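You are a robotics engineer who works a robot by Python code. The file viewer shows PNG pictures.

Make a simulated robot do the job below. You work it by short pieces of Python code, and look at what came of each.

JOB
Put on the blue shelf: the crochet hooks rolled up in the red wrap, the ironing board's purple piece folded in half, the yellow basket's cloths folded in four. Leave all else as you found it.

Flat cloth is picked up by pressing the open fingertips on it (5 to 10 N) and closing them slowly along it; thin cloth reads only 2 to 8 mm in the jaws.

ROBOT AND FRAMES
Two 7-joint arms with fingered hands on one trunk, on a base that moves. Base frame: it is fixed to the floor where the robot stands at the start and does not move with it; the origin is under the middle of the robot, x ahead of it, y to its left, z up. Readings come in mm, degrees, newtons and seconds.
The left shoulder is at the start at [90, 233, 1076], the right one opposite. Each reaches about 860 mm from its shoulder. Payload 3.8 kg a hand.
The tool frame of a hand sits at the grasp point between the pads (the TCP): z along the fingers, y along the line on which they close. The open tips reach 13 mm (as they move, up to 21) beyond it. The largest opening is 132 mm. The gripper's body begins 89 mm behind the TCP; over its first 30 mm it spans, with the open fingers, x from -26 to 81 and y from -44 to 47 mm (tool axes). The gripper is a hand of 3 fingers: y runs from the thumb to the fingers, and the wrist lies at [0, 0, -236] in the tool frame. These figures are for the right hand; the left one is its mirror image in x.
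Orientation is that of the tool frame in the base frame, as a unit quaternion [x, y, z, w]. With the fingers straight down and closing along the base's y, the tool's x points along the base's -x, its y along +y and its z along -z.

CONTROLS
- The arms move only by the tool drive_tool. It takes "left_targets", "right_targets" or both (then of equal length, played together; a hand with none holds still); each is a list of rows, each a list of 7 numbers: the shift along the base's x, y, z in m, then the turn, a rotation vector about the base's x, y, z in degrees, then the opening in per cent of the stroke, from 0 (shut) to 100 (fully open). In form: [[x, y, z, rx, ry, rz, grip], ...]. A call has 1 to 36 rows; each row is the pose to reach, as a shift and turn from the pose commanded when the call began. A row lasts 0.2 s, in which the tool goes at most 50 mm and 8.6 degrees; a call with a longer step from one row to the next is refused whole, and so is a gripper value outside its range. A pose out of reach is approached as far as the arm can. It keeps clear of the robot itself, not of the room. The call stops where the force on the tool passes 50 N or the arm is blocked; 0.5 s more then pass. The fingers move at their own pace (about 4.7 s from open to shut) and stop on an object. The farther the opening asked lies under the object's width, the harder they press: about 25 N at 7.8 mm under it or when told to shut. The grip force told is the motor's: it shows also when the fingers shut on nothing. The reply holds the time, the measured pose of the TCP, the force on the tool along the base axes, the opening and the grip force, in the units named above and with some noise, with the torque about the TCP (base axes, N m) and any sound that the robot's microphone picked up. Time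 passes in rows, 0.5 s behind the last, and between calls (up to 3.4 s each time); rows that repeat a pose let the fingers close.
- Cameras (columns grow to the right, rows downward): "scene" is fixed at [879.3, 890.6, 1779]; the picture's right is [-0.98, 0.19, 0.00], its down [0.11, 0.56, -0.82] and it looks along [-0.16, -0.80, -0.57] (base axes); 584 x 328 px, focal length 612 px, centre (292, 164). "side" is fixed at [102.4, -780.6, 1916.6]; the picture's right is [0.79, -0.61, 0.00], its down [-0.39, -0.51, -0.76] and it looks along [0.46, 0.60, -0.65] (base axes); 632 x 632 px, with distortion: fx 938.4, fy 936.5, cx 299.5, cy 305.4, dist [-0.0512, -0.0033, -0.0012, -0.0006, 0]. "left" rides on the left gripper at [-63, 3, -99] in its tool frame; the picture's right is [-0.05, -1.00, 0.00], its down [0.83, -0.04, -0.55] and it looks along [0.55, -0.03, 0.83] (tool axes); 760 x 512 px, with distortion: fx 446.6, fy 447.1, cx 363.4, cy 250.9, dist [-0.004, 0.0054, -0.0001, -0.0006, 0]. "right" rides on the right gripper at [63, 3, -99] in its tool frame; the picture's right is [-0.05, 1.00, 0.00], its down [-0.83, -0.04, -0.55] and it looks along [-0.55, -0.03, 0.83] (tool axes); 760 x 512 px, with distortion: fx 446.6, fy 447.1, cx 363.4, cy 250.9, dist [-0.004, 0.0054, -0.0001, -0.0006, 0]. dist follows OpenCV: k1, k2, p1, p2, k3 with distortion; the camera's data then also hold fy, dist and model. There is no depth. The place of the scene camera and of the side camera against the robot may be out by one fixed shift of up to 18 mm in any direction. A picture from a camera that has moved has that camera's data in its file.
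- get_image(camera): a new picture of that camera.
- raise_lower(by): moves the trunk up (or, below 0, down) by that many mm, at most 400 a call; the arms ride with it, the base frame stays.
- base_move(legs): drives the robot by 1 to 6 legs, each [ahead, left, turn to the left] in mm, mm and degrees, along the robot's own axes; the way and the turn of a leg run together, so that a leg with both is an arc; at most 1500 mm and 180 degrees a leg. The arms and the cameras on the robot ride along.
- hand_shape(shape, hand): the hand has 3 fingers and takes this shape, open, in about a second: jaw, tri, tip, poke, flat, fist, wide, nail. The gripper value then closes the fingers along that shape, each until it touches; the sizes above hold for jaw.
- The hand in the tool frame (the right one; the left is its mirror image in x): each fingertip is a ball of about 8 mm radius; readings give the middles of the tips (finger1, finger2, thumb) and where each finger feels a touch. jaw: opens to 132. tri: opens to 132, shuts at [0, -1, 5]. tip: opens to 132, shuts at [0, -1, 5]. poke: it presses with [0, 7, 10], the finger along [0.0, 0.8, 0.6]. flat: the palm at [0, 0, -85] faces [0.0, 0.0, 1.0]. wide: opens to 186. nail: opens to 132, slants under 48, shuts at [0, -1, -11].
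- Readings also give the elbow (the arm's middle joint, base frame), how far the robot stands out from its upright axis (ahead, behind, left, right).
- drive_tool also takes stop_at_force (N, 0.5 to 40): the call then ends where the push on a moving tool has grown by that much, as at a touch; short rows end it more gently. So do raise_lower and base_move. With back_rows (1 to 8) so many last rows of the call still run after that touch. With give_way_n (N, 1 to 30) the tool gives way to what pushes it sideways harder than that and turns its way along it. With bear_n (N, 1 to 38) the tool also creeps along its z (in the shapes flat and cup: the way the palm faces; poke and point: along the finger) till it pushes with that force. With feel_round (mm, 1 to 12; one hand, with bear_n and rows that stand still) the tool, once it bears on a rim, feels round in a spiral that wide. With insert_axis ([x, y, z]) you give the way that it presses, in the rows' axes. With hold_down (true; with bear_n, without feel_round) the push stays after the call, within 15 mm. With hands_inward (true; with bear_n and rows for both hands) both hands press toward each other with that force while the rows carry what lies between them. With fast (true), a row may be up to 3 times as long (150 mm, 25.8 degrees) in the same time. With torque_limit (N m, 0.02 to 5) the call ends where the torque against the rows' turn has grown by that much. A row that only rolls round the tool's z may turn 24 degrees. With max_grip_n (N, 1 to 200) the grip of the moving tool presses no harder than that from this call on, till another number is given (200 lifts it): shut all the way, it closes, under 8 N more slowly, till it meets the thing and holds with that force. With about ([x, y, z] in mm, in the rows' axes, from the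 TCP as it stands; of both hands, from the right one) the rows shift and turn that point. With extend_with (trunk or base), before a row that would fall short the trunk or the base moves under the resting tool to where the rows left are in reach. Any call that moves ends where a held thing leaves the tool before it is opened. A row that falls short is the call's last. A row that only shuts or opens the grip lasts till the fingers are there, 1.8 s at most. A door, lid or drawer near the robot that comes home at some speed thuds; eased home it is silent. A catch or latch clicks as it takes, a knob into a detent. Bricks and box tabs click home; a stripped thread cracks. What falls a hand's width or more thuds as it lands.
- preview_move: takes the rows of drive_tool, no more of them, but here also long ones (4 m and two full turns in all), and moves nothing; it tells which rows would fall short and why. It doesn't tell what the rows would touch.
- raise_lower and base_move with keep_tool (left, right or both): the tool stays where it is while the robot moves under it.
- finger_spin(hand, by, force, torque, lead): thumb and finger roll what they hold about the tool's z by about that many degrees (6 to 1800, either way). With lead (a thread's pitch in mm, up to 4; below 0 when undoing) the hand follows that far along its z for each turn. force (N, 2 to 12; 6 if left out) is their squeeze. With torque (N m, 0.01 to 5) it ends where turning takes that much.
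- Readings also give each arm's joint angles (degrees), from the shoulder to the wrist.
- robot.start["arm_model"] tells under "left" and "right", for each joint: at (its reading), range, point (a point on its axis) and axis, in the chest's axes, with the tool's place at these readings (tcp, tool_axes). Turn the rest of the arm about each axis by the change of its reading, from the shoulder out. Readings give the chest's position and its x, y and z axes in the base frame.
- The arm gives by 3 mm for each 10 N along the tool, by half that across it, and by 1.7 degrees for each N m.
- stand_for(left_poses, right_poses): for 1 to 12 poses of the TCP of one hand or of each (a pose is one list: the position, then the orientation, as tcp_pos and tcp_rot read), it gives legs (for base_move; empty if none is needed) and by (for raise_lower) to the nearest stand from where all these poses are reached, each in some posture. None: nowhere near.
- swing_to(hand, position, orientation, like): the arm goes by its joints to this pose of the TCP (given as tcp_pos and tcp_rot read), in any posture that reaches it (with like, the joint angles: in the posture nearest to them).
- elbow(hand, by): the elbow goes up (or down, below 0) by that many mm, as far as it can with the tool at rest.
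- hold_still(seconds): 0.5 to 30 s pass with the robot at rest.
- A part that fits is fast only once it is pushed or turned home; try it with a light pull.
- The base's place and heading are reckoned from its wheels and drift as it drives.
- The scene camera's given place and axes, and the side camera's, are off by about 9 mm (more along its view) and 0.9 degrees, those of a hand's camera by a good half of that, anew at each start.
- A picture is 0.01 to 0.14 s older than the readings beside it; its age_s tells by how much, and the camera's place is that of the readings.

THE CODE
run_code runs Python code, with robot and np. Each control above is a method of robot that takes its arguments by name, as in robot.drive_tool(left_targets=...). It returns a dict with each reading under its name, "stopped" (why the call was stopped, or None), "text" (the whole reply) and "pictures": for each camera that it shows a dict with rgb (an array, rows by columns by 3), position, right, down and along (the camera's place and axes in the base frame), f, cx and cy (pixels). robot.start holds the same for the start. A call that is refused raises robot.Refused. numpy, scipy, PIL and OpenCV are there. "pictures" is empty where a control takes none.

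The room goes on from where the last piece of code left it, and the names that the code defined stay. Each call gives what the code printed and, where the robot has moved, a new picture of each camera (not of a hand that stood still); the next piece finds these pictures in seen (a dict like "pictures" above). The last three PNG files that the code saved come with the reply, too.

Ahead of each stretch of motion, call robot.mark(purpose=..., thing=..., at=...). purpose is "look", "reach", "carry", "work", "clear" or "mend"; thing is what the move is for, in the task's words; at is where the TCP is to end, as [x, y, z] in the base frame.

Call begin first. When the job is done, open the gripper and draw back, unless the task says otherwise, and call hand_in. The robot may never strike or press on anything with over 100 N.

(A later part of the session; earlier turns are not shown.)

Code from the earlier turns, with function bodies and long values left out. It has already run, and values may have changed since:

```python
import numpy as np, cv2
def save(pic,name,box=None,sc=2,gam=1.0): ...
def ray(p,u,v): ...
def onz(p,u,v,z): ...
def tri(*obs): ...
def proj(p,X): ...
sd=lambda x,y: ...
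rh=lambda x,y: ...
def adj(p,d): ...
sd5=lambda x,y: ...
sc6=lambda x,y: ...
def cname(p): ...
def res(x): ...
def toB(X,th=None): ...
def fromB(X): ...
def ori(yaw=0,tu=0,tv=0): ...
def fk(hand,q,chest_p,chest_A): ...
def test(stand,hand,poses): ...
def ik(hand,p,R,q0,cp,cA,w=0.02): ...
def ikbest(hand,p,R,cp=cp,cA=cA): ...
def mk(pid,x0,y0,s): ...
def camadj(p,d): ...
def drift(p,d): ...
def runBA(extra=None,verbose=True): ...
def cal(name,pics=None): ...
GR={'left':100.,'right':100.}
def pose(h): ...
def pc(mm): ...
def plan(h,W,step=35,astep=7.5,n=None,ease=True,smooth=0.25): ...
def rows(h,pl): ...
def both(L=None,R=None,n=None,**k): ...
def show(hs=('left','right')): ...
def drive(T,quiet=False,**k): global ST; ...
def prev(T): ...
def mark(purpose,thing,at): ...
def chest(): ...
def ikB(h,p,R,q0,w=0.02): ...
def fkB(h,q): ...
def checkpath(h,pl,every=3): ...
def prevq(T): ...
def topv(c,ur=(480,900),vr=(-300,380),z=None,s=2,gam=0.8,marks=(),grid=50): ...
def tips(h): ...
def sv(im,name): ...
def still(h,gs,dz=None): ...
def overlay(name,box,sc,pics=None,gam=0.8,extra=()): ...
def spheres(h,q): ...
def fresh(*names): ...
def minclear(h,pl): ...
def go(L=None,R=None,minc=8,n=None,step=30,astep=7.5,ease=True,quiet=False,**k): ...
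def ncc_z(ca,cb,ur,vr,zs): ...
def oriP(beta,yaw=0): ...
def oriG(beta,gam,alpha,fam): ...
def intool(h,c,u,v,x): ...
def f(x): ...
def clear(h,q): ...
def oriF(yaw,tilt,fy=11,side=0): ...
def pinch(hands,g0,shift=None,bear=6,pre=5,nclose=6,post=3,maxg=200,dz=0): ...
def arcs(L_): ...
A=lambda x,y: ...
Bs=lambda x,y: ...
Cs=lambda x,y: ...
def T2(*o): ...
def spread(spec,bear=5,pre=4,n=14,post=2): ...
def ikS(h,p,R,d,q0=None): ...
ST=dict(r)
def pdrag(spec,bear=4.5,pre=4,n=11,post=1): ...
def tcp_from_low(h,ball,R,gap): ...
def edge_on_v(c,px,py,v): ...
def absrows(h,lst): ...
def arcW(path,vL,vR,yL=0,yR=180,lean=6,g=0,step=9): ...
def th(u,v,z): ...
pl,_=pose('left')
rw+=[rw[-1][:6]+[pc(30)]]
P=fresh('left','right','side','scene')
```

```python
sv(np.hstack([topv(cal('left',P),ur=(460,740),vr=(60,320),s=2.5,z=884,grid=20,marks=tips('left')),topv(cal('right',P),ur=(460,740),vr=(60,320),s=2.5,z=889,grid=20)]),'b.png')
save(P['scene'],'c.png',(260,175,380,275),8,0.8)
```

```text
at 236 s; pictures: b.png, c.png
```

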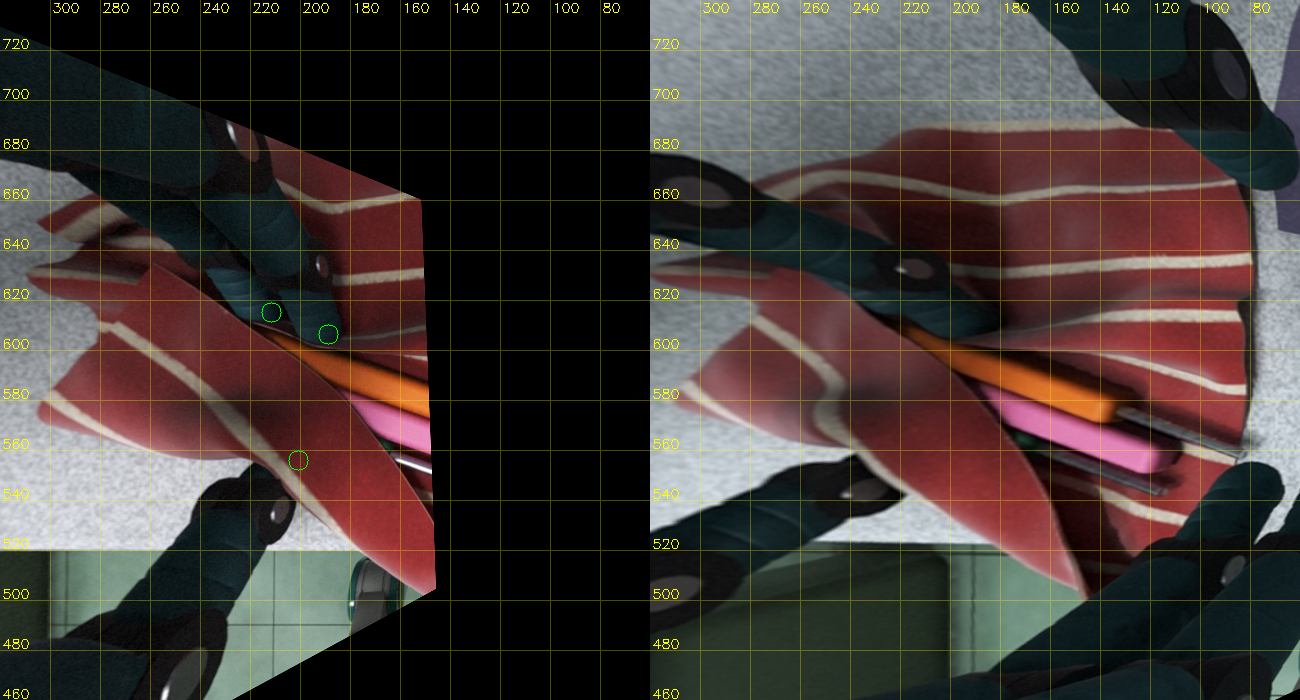

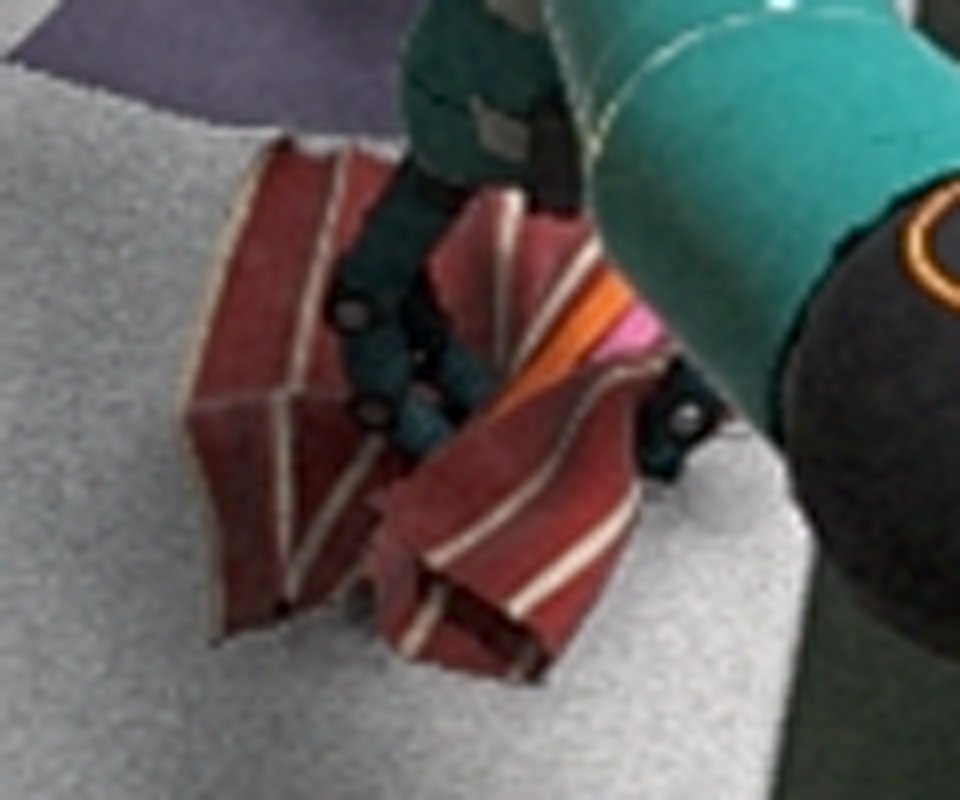

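```python
mark('carry','red wrap with the hooks',[590,205,912])
GR['left']=pc(25)
r=go(L=[([585,202,900],ori(6),None,6),([590,205,912],ori(18),None,8)],step=8,astep=5)
P=fresh('left','right','side','scene')
save(P['right'],'a.png',(200,160,640,512),2.5,0.75)
save(P['scene'],'c.png',(260,175,380,275),8,0.8)
```

```text
left clear (127, 'palm', 'bshelf', 5) ikerr 0.0
t 237.5 stopped: None
left B [590.4 205.5 910.6] z [-0.01, -0.0, -1.0] y [0.95, 0.31, -0.01] F [-0.3 -0.   0.3] gap 17.4 grip 2.6 
   q [92.0, 33.0, -72.6, 83.3, -93.6, 88.0, -92.0] elbow [ 461.3  474.5 1159.4] tips [[-12.2, 13.9, 3.6], [12.1, 15.1, 4.1], [-0.7, -11.9, 1.6]]
  > left joints allow a turn about the tool's z of: [80.0, -260.0]
at 238 s; pictures: scene, left, side, a.png, c.png
```

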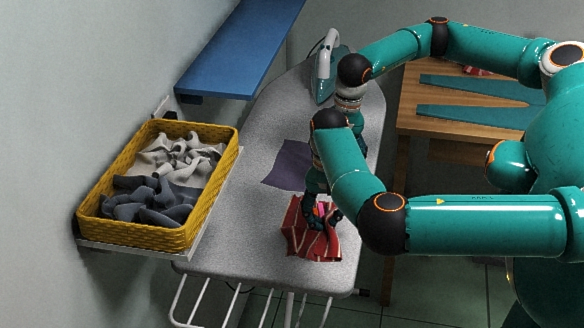

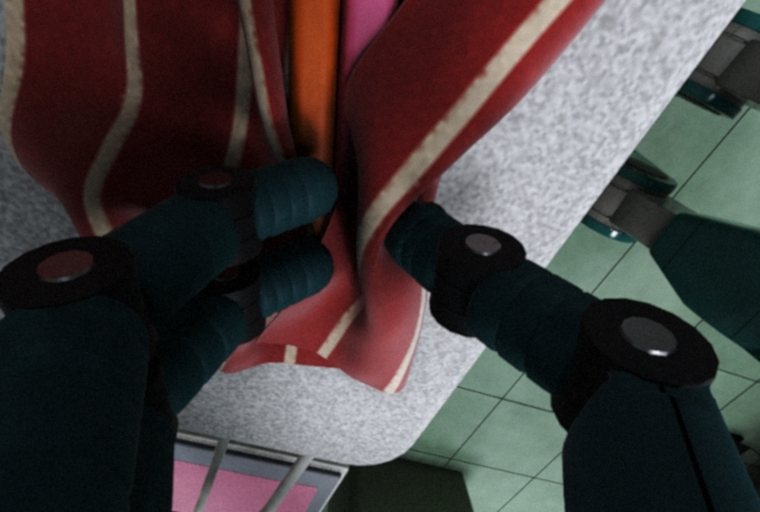

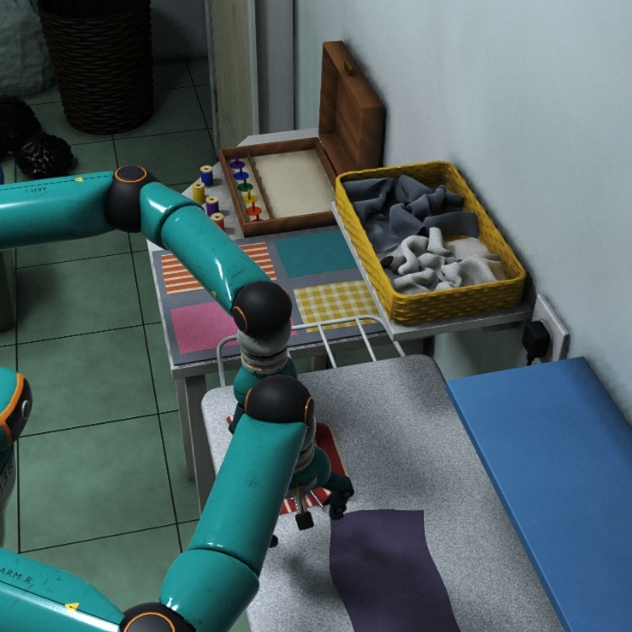

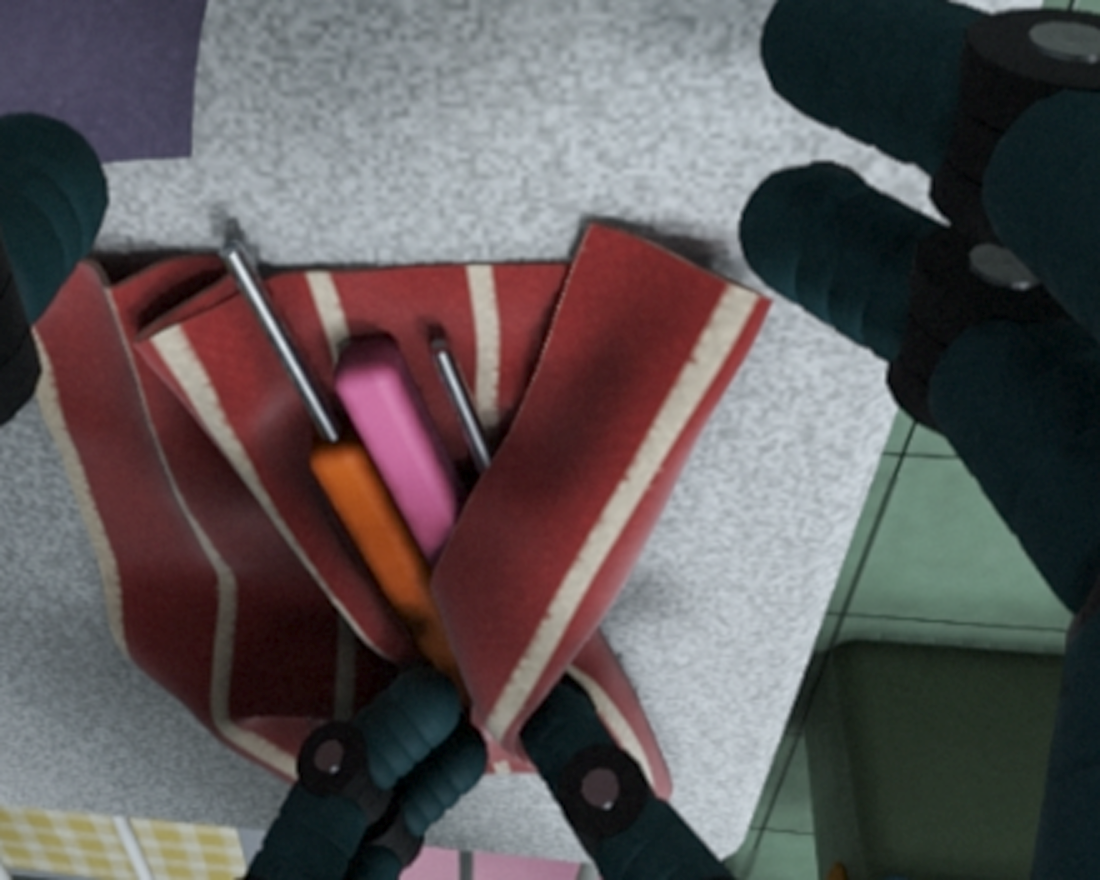

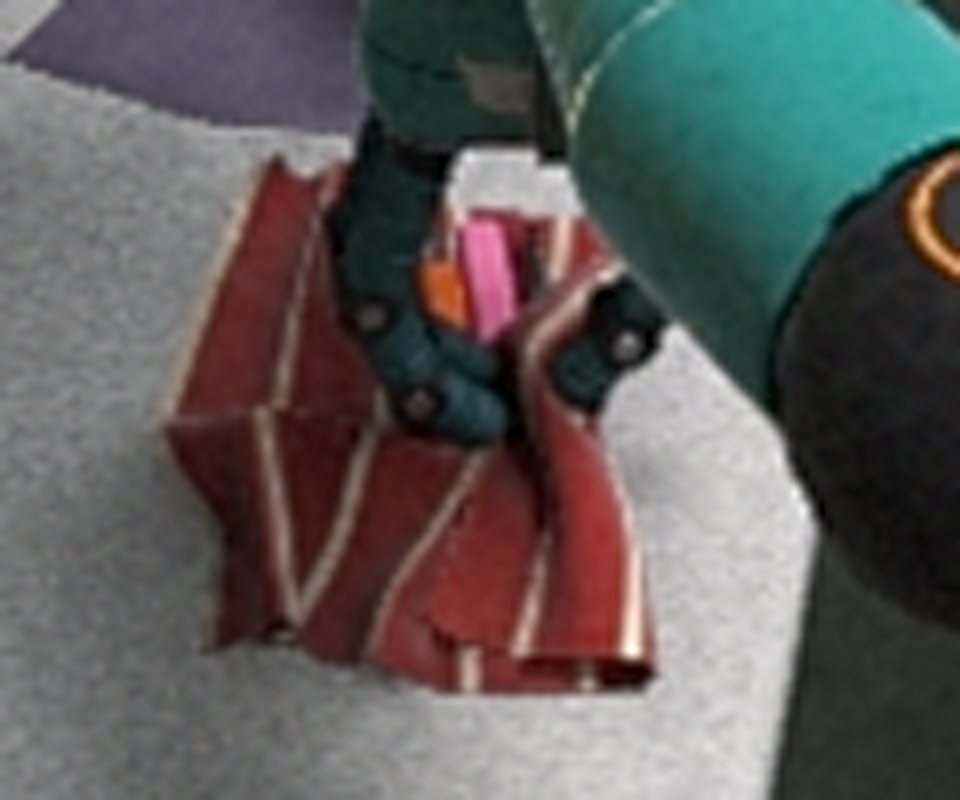

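```python
mark('mend','red wrap',[600,240,955])
pl,Rl=pose('left');GR['left']=pc(18)
r=go(L=[(pl+[4,2,14],ori(16),pc(28),7),([600,236,955],ori(4),pc(46),12)],step=12,max_grip_n=200)
P=fresh('left','right','side','scene')
sv(np.hstack([topv(cal('left',P),ur=(480,740),vr=(60,320),s=2.5,z=882,grid=20),topv(cal('right',P),ur=(480,740),vr=(60,320),s=2.5,z=889,grid=20)]),'b.png')
save(P['right'],'a.png',(160,160,600,512),2.5,0.75)
save(P['scene'],'c.png',(260,175,380,275),8,0.8)
```

```text
left clear (107, 'fing', 'bshelf', 7) ikerr 0.0
t 239.7 stopped: None
left B [599.7 236.2 954.8] z [0.0, -0.01, -1.0] y [1.0, 0.07, 0.0] F [-0.4 -0.1  0. ] gap 46.3 grip 0.0 
   q [94.3, 38.6, -70.2, 85.7, -90.4, 91.1, -108.8] elbow [ 457.6  500.2 1184.1] tips [[-11.9, 30.8, 5.3], [12.3, 31.0, 4.6], [0.2, -31.5, 3.3]]
  > left joints allow a turn about the tool's z of: [60.0, -280.0]
at 240 s; pictures: scene, left, side, b.png, a.png, c.png
```

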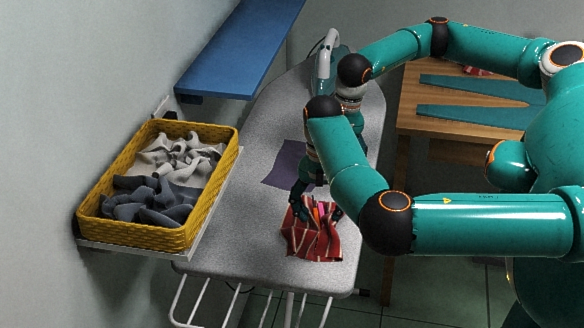

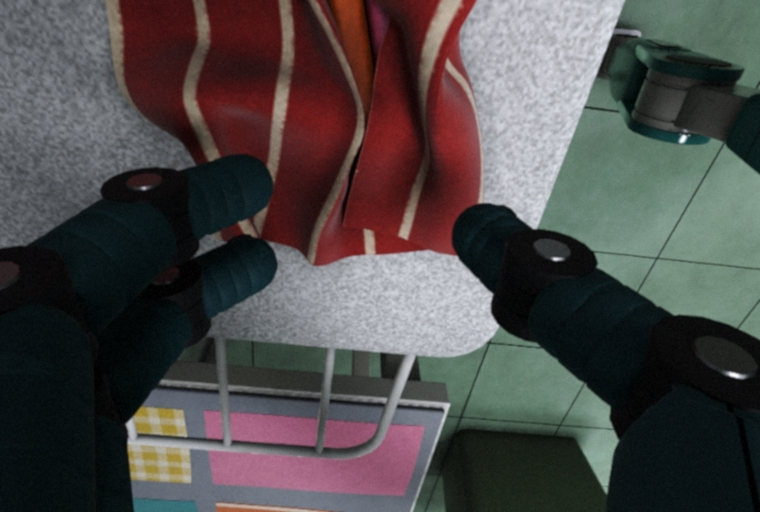

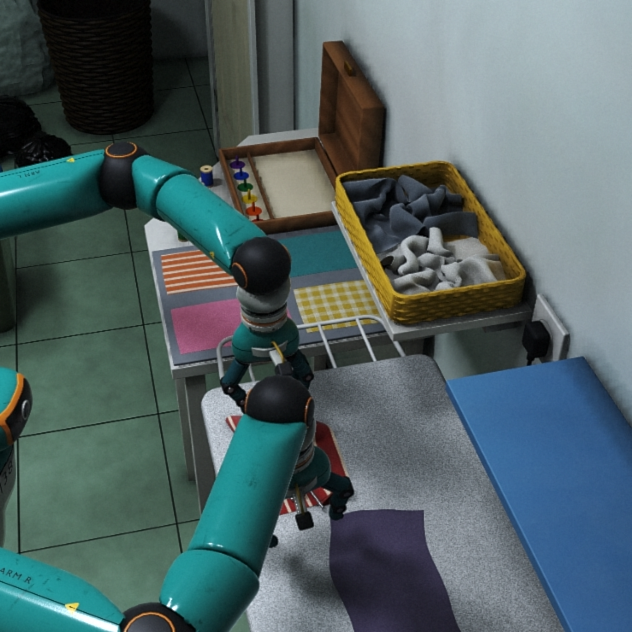

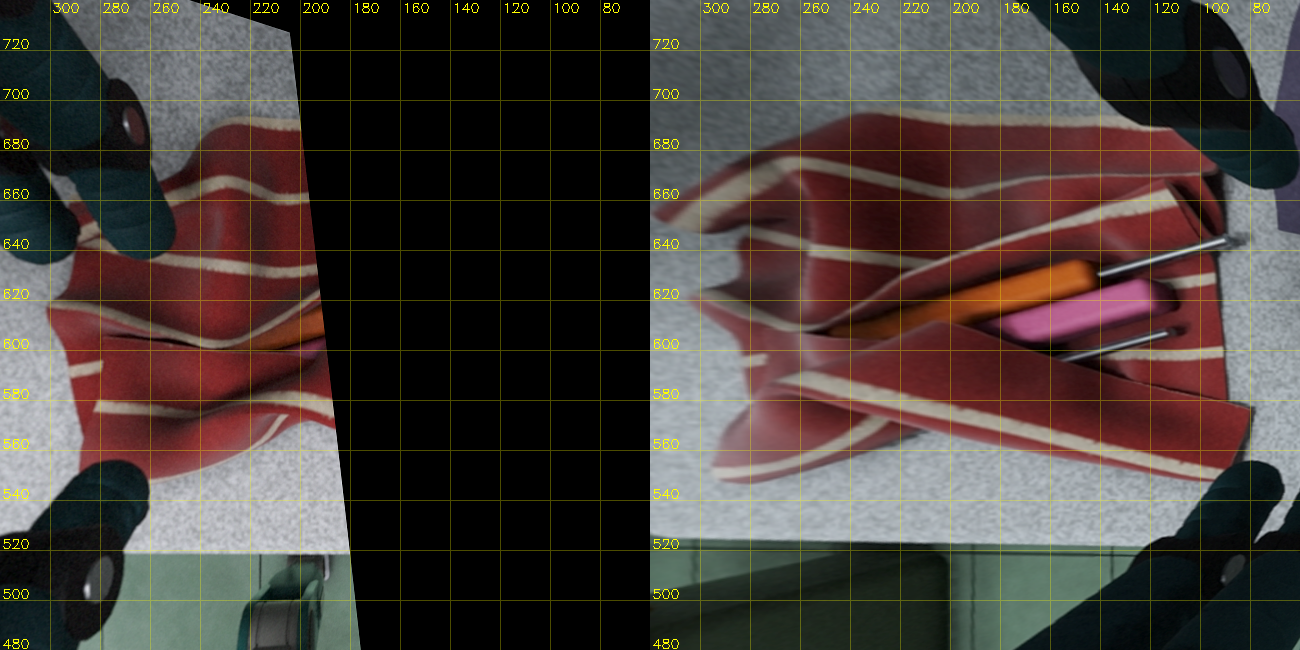

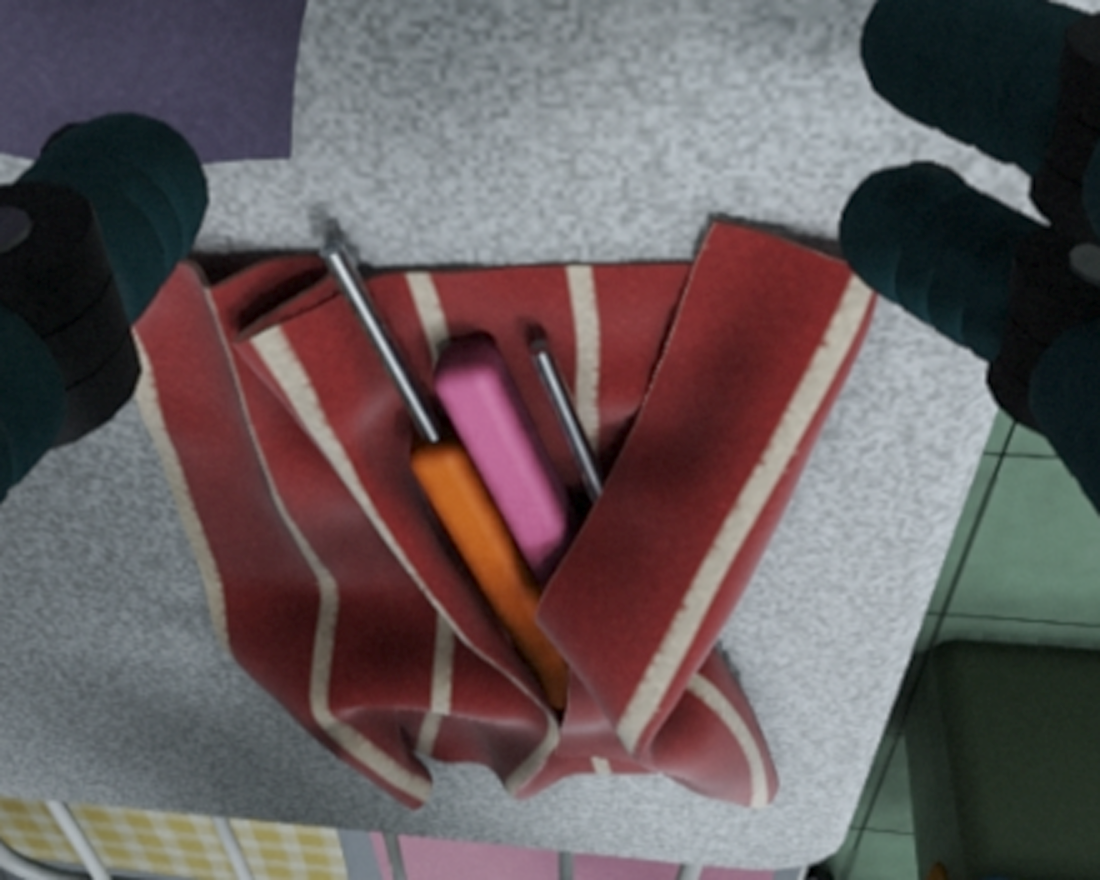

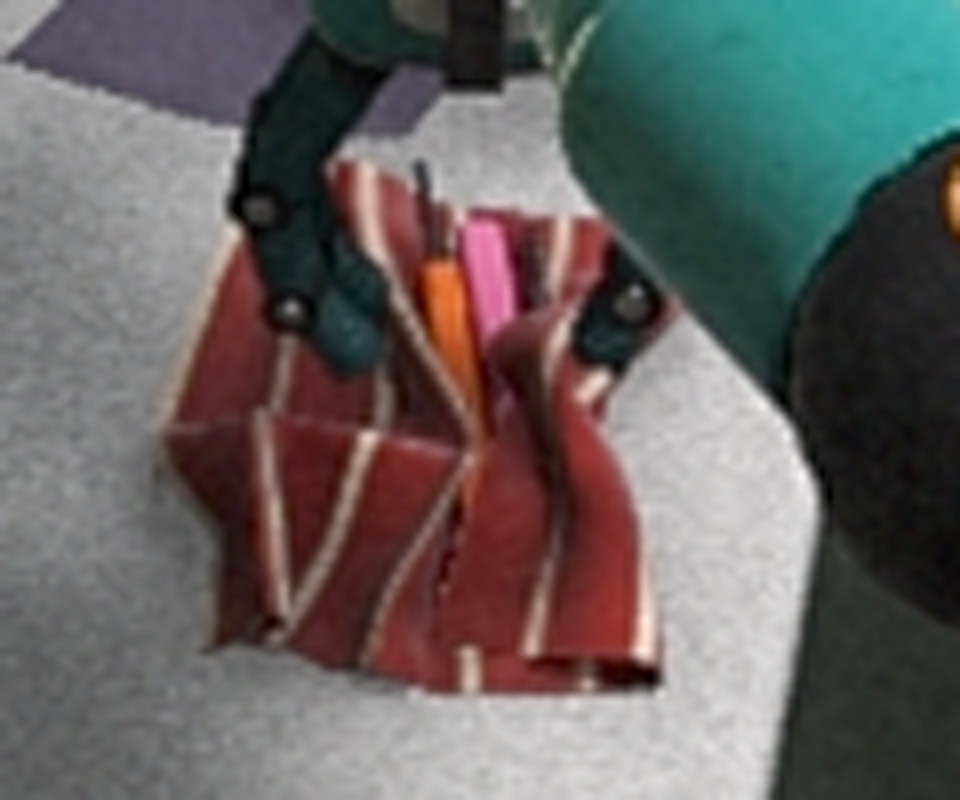

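```python
cl,cr,cs,cc=cal('left',P),cal('right',P),cal('side',P),cal('scene',P)
def T3(*o):
    X,e=tri(*o);return toB(X).round(1),e
print('peak',T3((cr,376,404),(cc,321.9,218.8)))
print('left corner of flap',T3((cl,345,226),(cc,313.5,253)))
print('crest5 left end',T3((cl,312,263),(cc,305.5,258)),T3((cl,312,263),(cr,366,476)))
print('orange handle right end',T3((cr,334,341),(cc,315,208)))
save(P['left'],'a.png',(100,0,560,300),2.5,0.7)
# epipolar check of the peak in the left camera
o,d=ray(cr,376,404)
for z in (890,900,910,920):
    X=o+d*((z-o[2])/d[2]);print(z,toB(X).round(1),proj(cl,X).round(),proj(cc,X).round(1))
```

```text
peak (array([604.3, 180.3, 901.6]), [4.0, 4.0])
left corner of flap (array([602.7, 274.9, 888. ]), [1.7, 1.7])
crest5 left end (array([615.6, 294.5, 890.1]), [1.8, 1.8]) (array([619. , 293.4, 891.7]), [1.8, 1.8])
orange handle right end (array([626. , 138.1, 893.9]), [2.9, 2.9])
890 [610.2 200.3 890. ] [[348.  34.]] [[315.7 228. ]]
900 [608.6 184.1 900. ] [[358. -20.]] [[317.9 219.7]]
910 [607.  167.8 910. ] [[370. -91.]] [[320.  211.5]]
920 [605.4 151.6 920. ] [[ 387. -187.]] [[322.1 203.4]]
at 240 s; pictures: a.png
```

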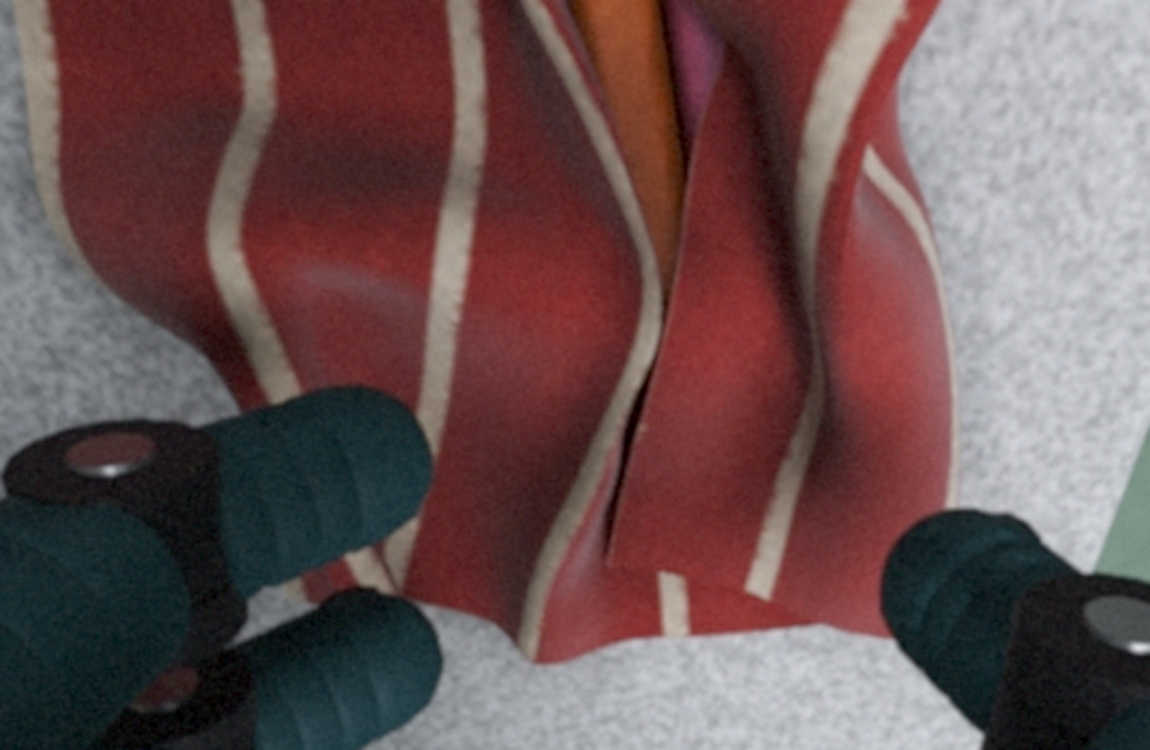

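```python
def tcp_from_far(h,ball,R,gap):
    s=1 if h=='left' else -1
    return np.array(ball,float)-R.apply([0,s*(gap/2+8),5])
Ra=oriF(4,-14,fy=4)
mark('mend','red wrap',tcp_from_far('left',[677,165,887],Ra,66))
r=go(L=[(tcp_from_far('left',[670,180,920],Ra,62),Ra,pc(62)),(tcp_from_far('left',[677,165,892],Ra,66),Ra,pc(66),10)],
     R=[([600,5,950],ori(180,8,5),pc(60))],step=16,minc=10)
print(tips('left'))
# clearance at the end of the drag
q,e=ikB('left',pose('left')[0]+[44,4,-5],Ra,ST['left_joint angles']);print(clear('left',q))
P=fresh('left','right','side','scene')
sv(np.hstack([topv(cal('left',P),ur=(500,760),vr=(60,320),s=2.5,z=880,grid=20,marks=tips('left')),topv(cal('right',P),ur=(500,760),vr=(60,320),s=2.5,z=887,grid=20)]),'b.png')
```

```text
left clear (44, 'fore', 'basket', 7) ikerr 0.0
right clear (156, 'palm', 'blue', 0) ikerr 0.0
t 242.0 stopped: None
left B [638.8 162.4 905.9] z [-0.24, -0.01, -0.97] y [0.97, 0.07, -0.24] F [ 0.7 -0.4  0. ] gap 64.4 grip 0.0 
   q [98.3, 9.4, -71.8, 30.1, -84.4, 96.3, -135.0] elbow [ 452.7  337.3 1157.1] tips [[-12.0, 40.4, 5.4], [11.6, 41.4, 5.5], [0.9, -41.5, 4.4]]
right B [600.8   5.  950. ] z [0.14, 0.09, -0.99] y [-0.99, 0.0, -0.14] F [-0.3  0.3  0. ] gap 59.9 grip 0.0 
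   q [80.1, 60.2, -59.6, 102.6, -96.7, 85.6, 57.9] elbow [ 384.6 -251.7 1163. ] tips [[12.1, 37.6, 5.3], [-12.4, 37.4, 5.2], [-0.3, -38.4, 3.9]]
  > left joints allow a turn about the tool's z of: [30.0, -310.0]
  > right joints allow a turn about the tool's z of: [110.0, -230.0]
[[677.4 153.  890.9]
 [676.8 176.6 890.6]
 [597.5 160.4 911.6]]
(21, 'fore', 'basket')
at 242 s; pictures: scene, right, left, side, b.png
```

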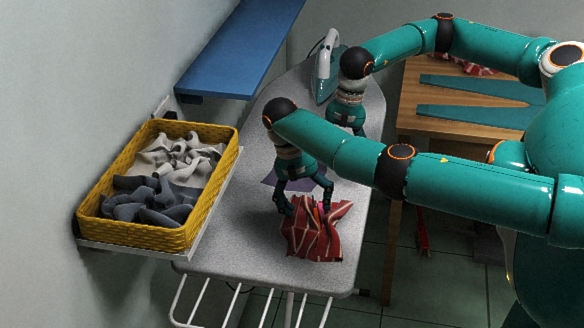

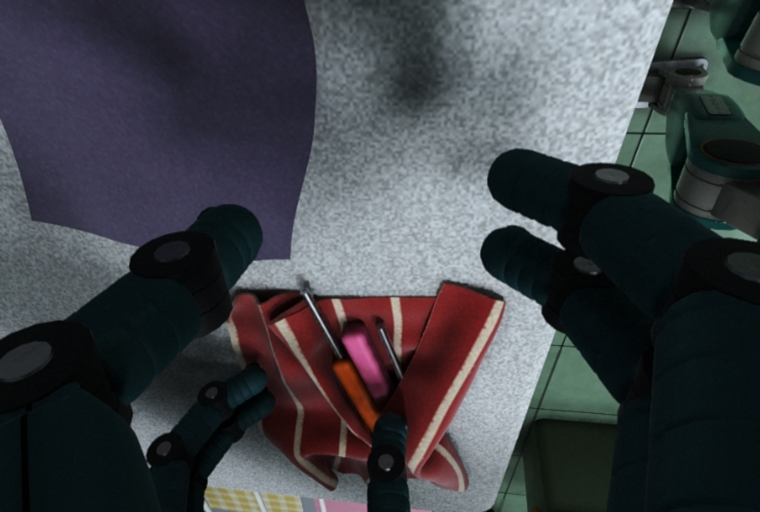

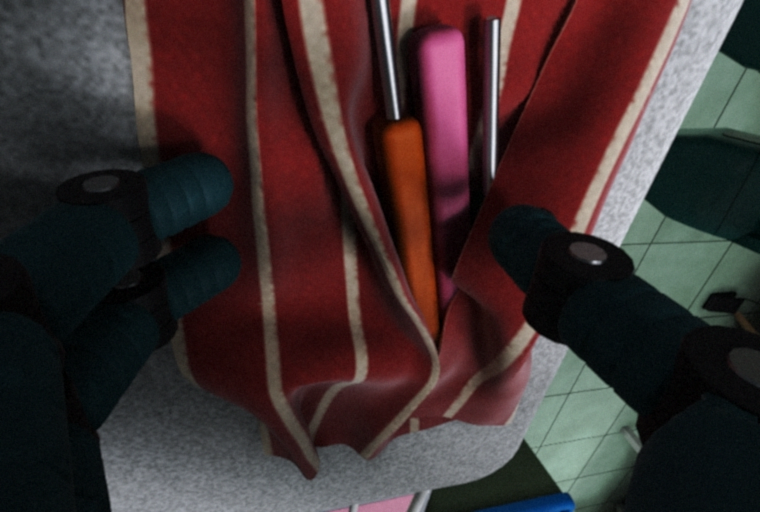

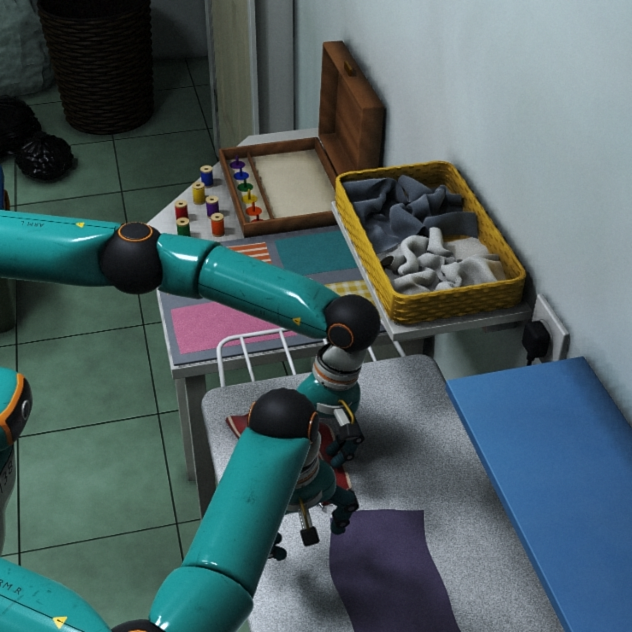

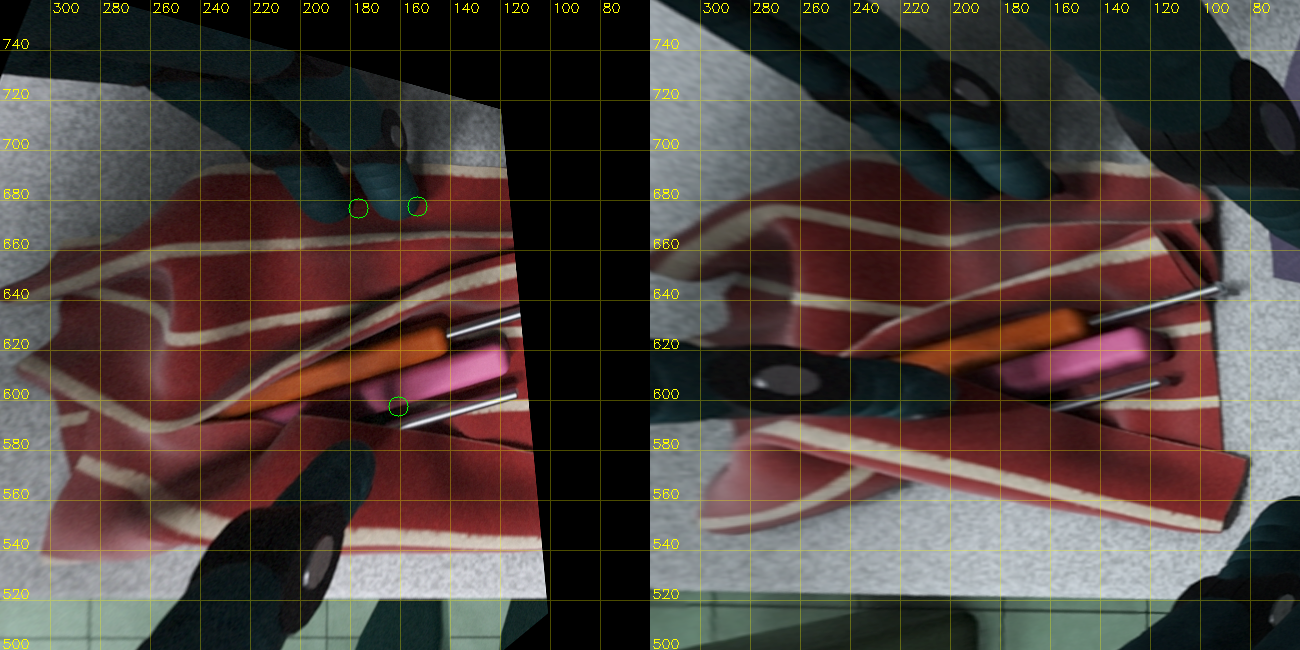

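```python
def far_rows(h,lst):
    return absrows(h,[(tcp_from_far(h,b,R,g),R,pc(g)) for b,R,g in lst])
b0=tips('left')[:2].mean(0)
lst=[(b0,Ra,66)]*3
for a in np.cumsum([.5,1,1,1,1,1,1,.5])/7:
    lst.append((b0+np.array([42,4,0])*a,oriF(4,-14+8*a**1.5,fy=4),66))
T={'left_targets':far_rows('left',lst)}
for i in range(3): T['left_targets'][i]=[0,0,0,0,0,0,pc(66)]
print(np.round(T['left_targets'][3],4))
t=robot.preview_move(**T)['text'];print(t[:300])
if 'short' not in t:
    r=drive(T,bear_n=3.5)
    P=fresh('left','right','side','scene')
    sv(np.hstack([topv(cal('left',P),ur=(500,760),vr=(60,320),s=2.5,z=880,grid=20,marks=tips('left')),topv(cal('right',P),ur=(500,760),vr=(60,320),s=2.5,z=887,grid=20)]),'b.png')
    save(P['scene'],'c.png',(250,175,370,275),8,0.8)
```

```text
[ 0.  -0.  -0.  -0.2 -0.1  0.1 50. ]
every row is in reach
left fingertips at the last pose, as now bent (base frame): [[722.0, -146.0, 891.0], [731.0, -123.0, 891.0], [650.0, -107.0, 901.0]]
t 244.7 stopped: None
left B [676.8 165.3 893.8] z [-0.1, -0.01, -0.99] y [0.99, 0.07, -0.1] F [-1.3 -0.3  2.6] gap 65.0 grip 0.1 
   q [99.1, 6.7, -74.2, 23.5, -88.0, 89.4, -139.0] elbow [ 447.2  321.9 1156. ] tips [[-11.6, 41.1, 5.0], [12.2, 39.7, 5.0], [0.0, -41.4, 4.6]]
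  > left joints allow a turn about the tool's z of: [30.0, -320.0]
at 245 s; pictures: scene, left, side, b.png, c.png
```

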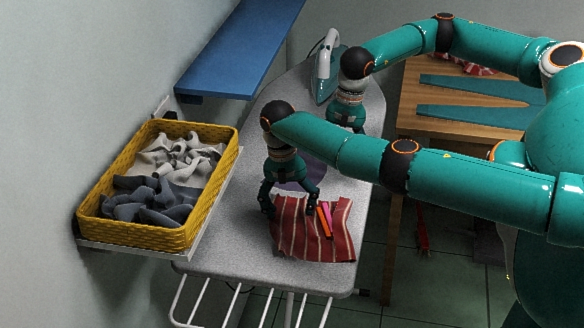

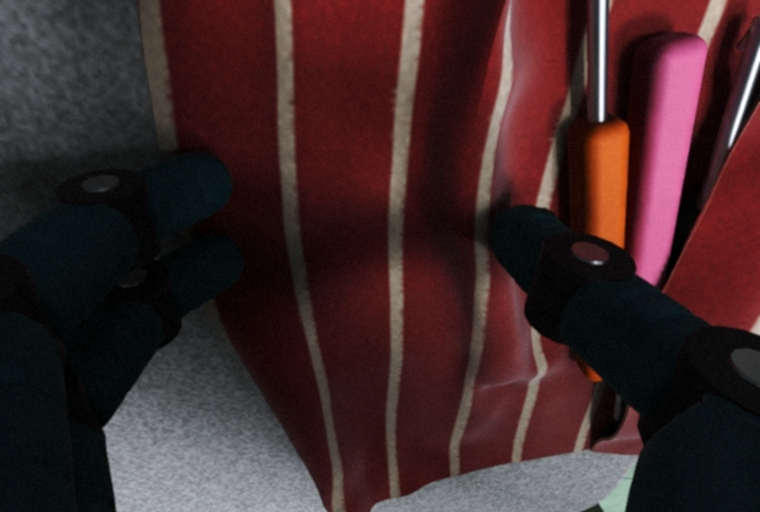

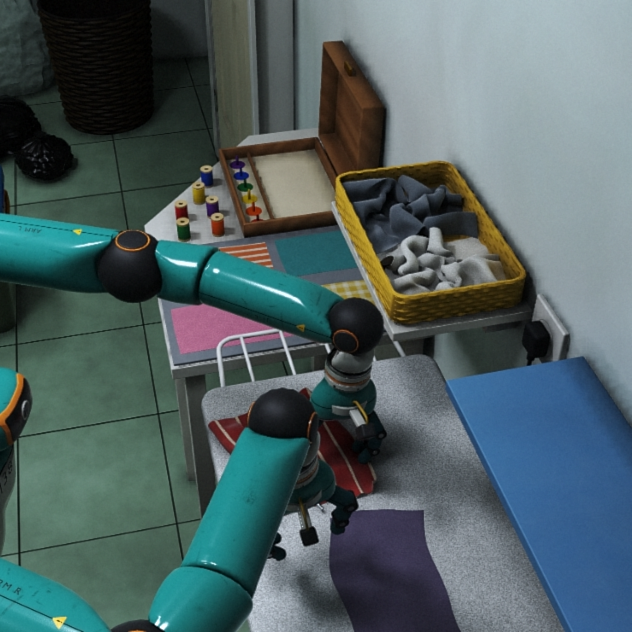

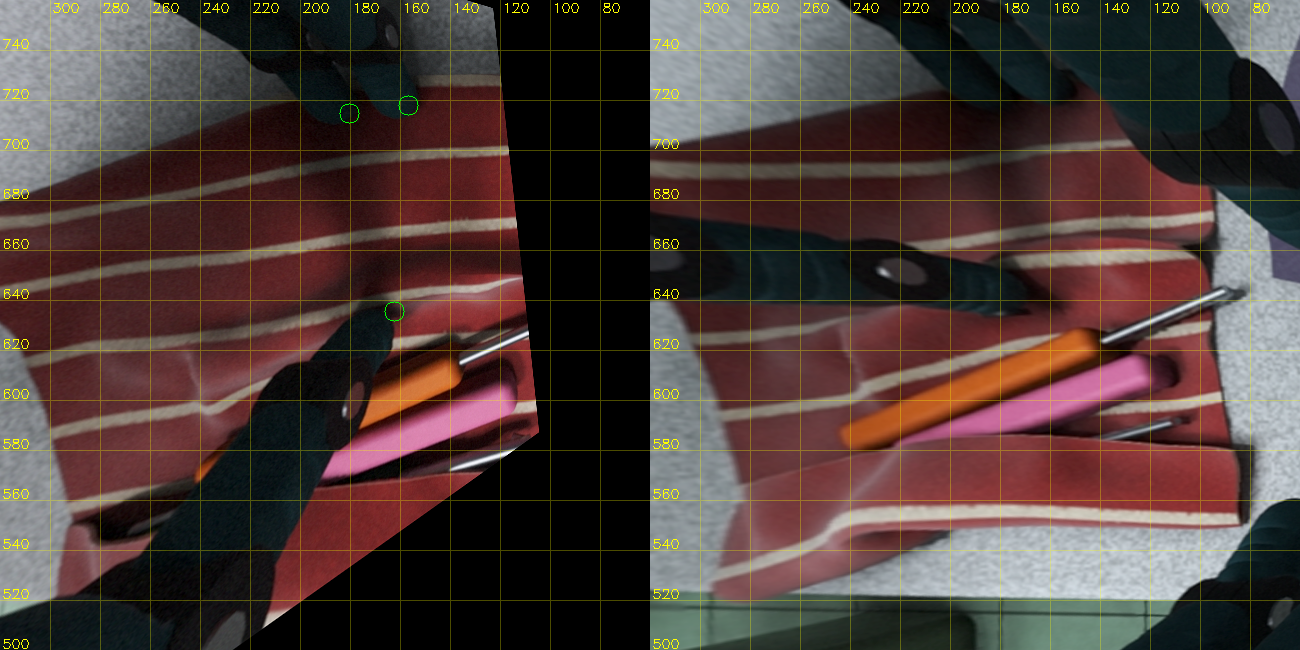

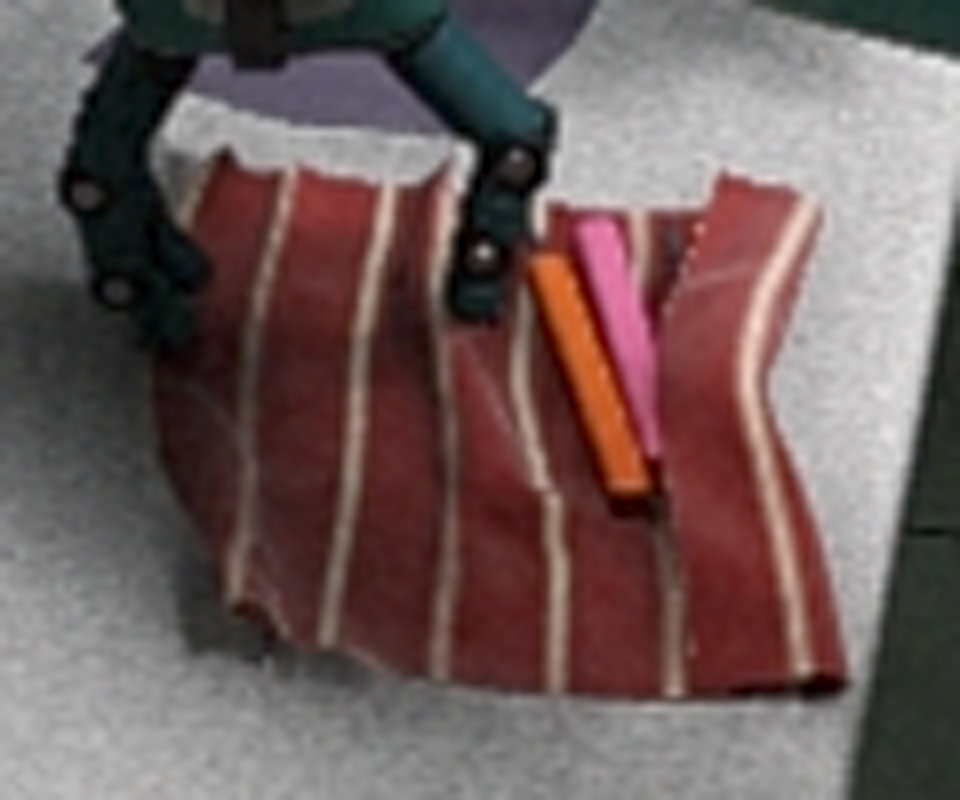

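```python
pl,Rl=pose('left')
mark('mend','crochet hooks',[615,185,950])
r=go(L=[(pl+[-2,0,22],ori(5,-3),pc(66),10),([625,180,958],ori(14),pc(70),16)],step=14)
P=fresh('left','right','side','scene')
sv(np.hstack([topv(cal('left',P),ur=(490,760),vr=(60,320),s=2.5,z=882,grid=20),topv(cal('right',P),ur=(490,760),vr=(60,320),s=2.5,z=889,grid=20)]),'b.png')
save(P['scene'],'c.png',(250,175,370,275),8,0.8)
save(P['right'],'a.png',(160,200,600,512),2.5,0.75)
```

```text
left clear (42, 'fore', 'basket', 0) ikerr 0.0
t 246.8 stopped: None
left B [624.5 181.  957.4] z [-0.0, 0.0, -1.0] y [0.97, 0.24, -0.0] F [-0.2  0.   0.2] gap 68.7 grip 0.1 
   q [99.5, 27.7, -73.3, 69.8, -88.7, 90.4, -102.6] elbow [ 465.1  432.4 1192. ] tips [[-11.8, 42.3, 5.7], [12.2, 42.1, 5.1], [0.3, -43.9, 3.8]]
  > left joints allow a turn about the tool's z of: [60.0, -270.0]
at 247 s; pictures: scene, left, side, b.png, c.png, a.png
```

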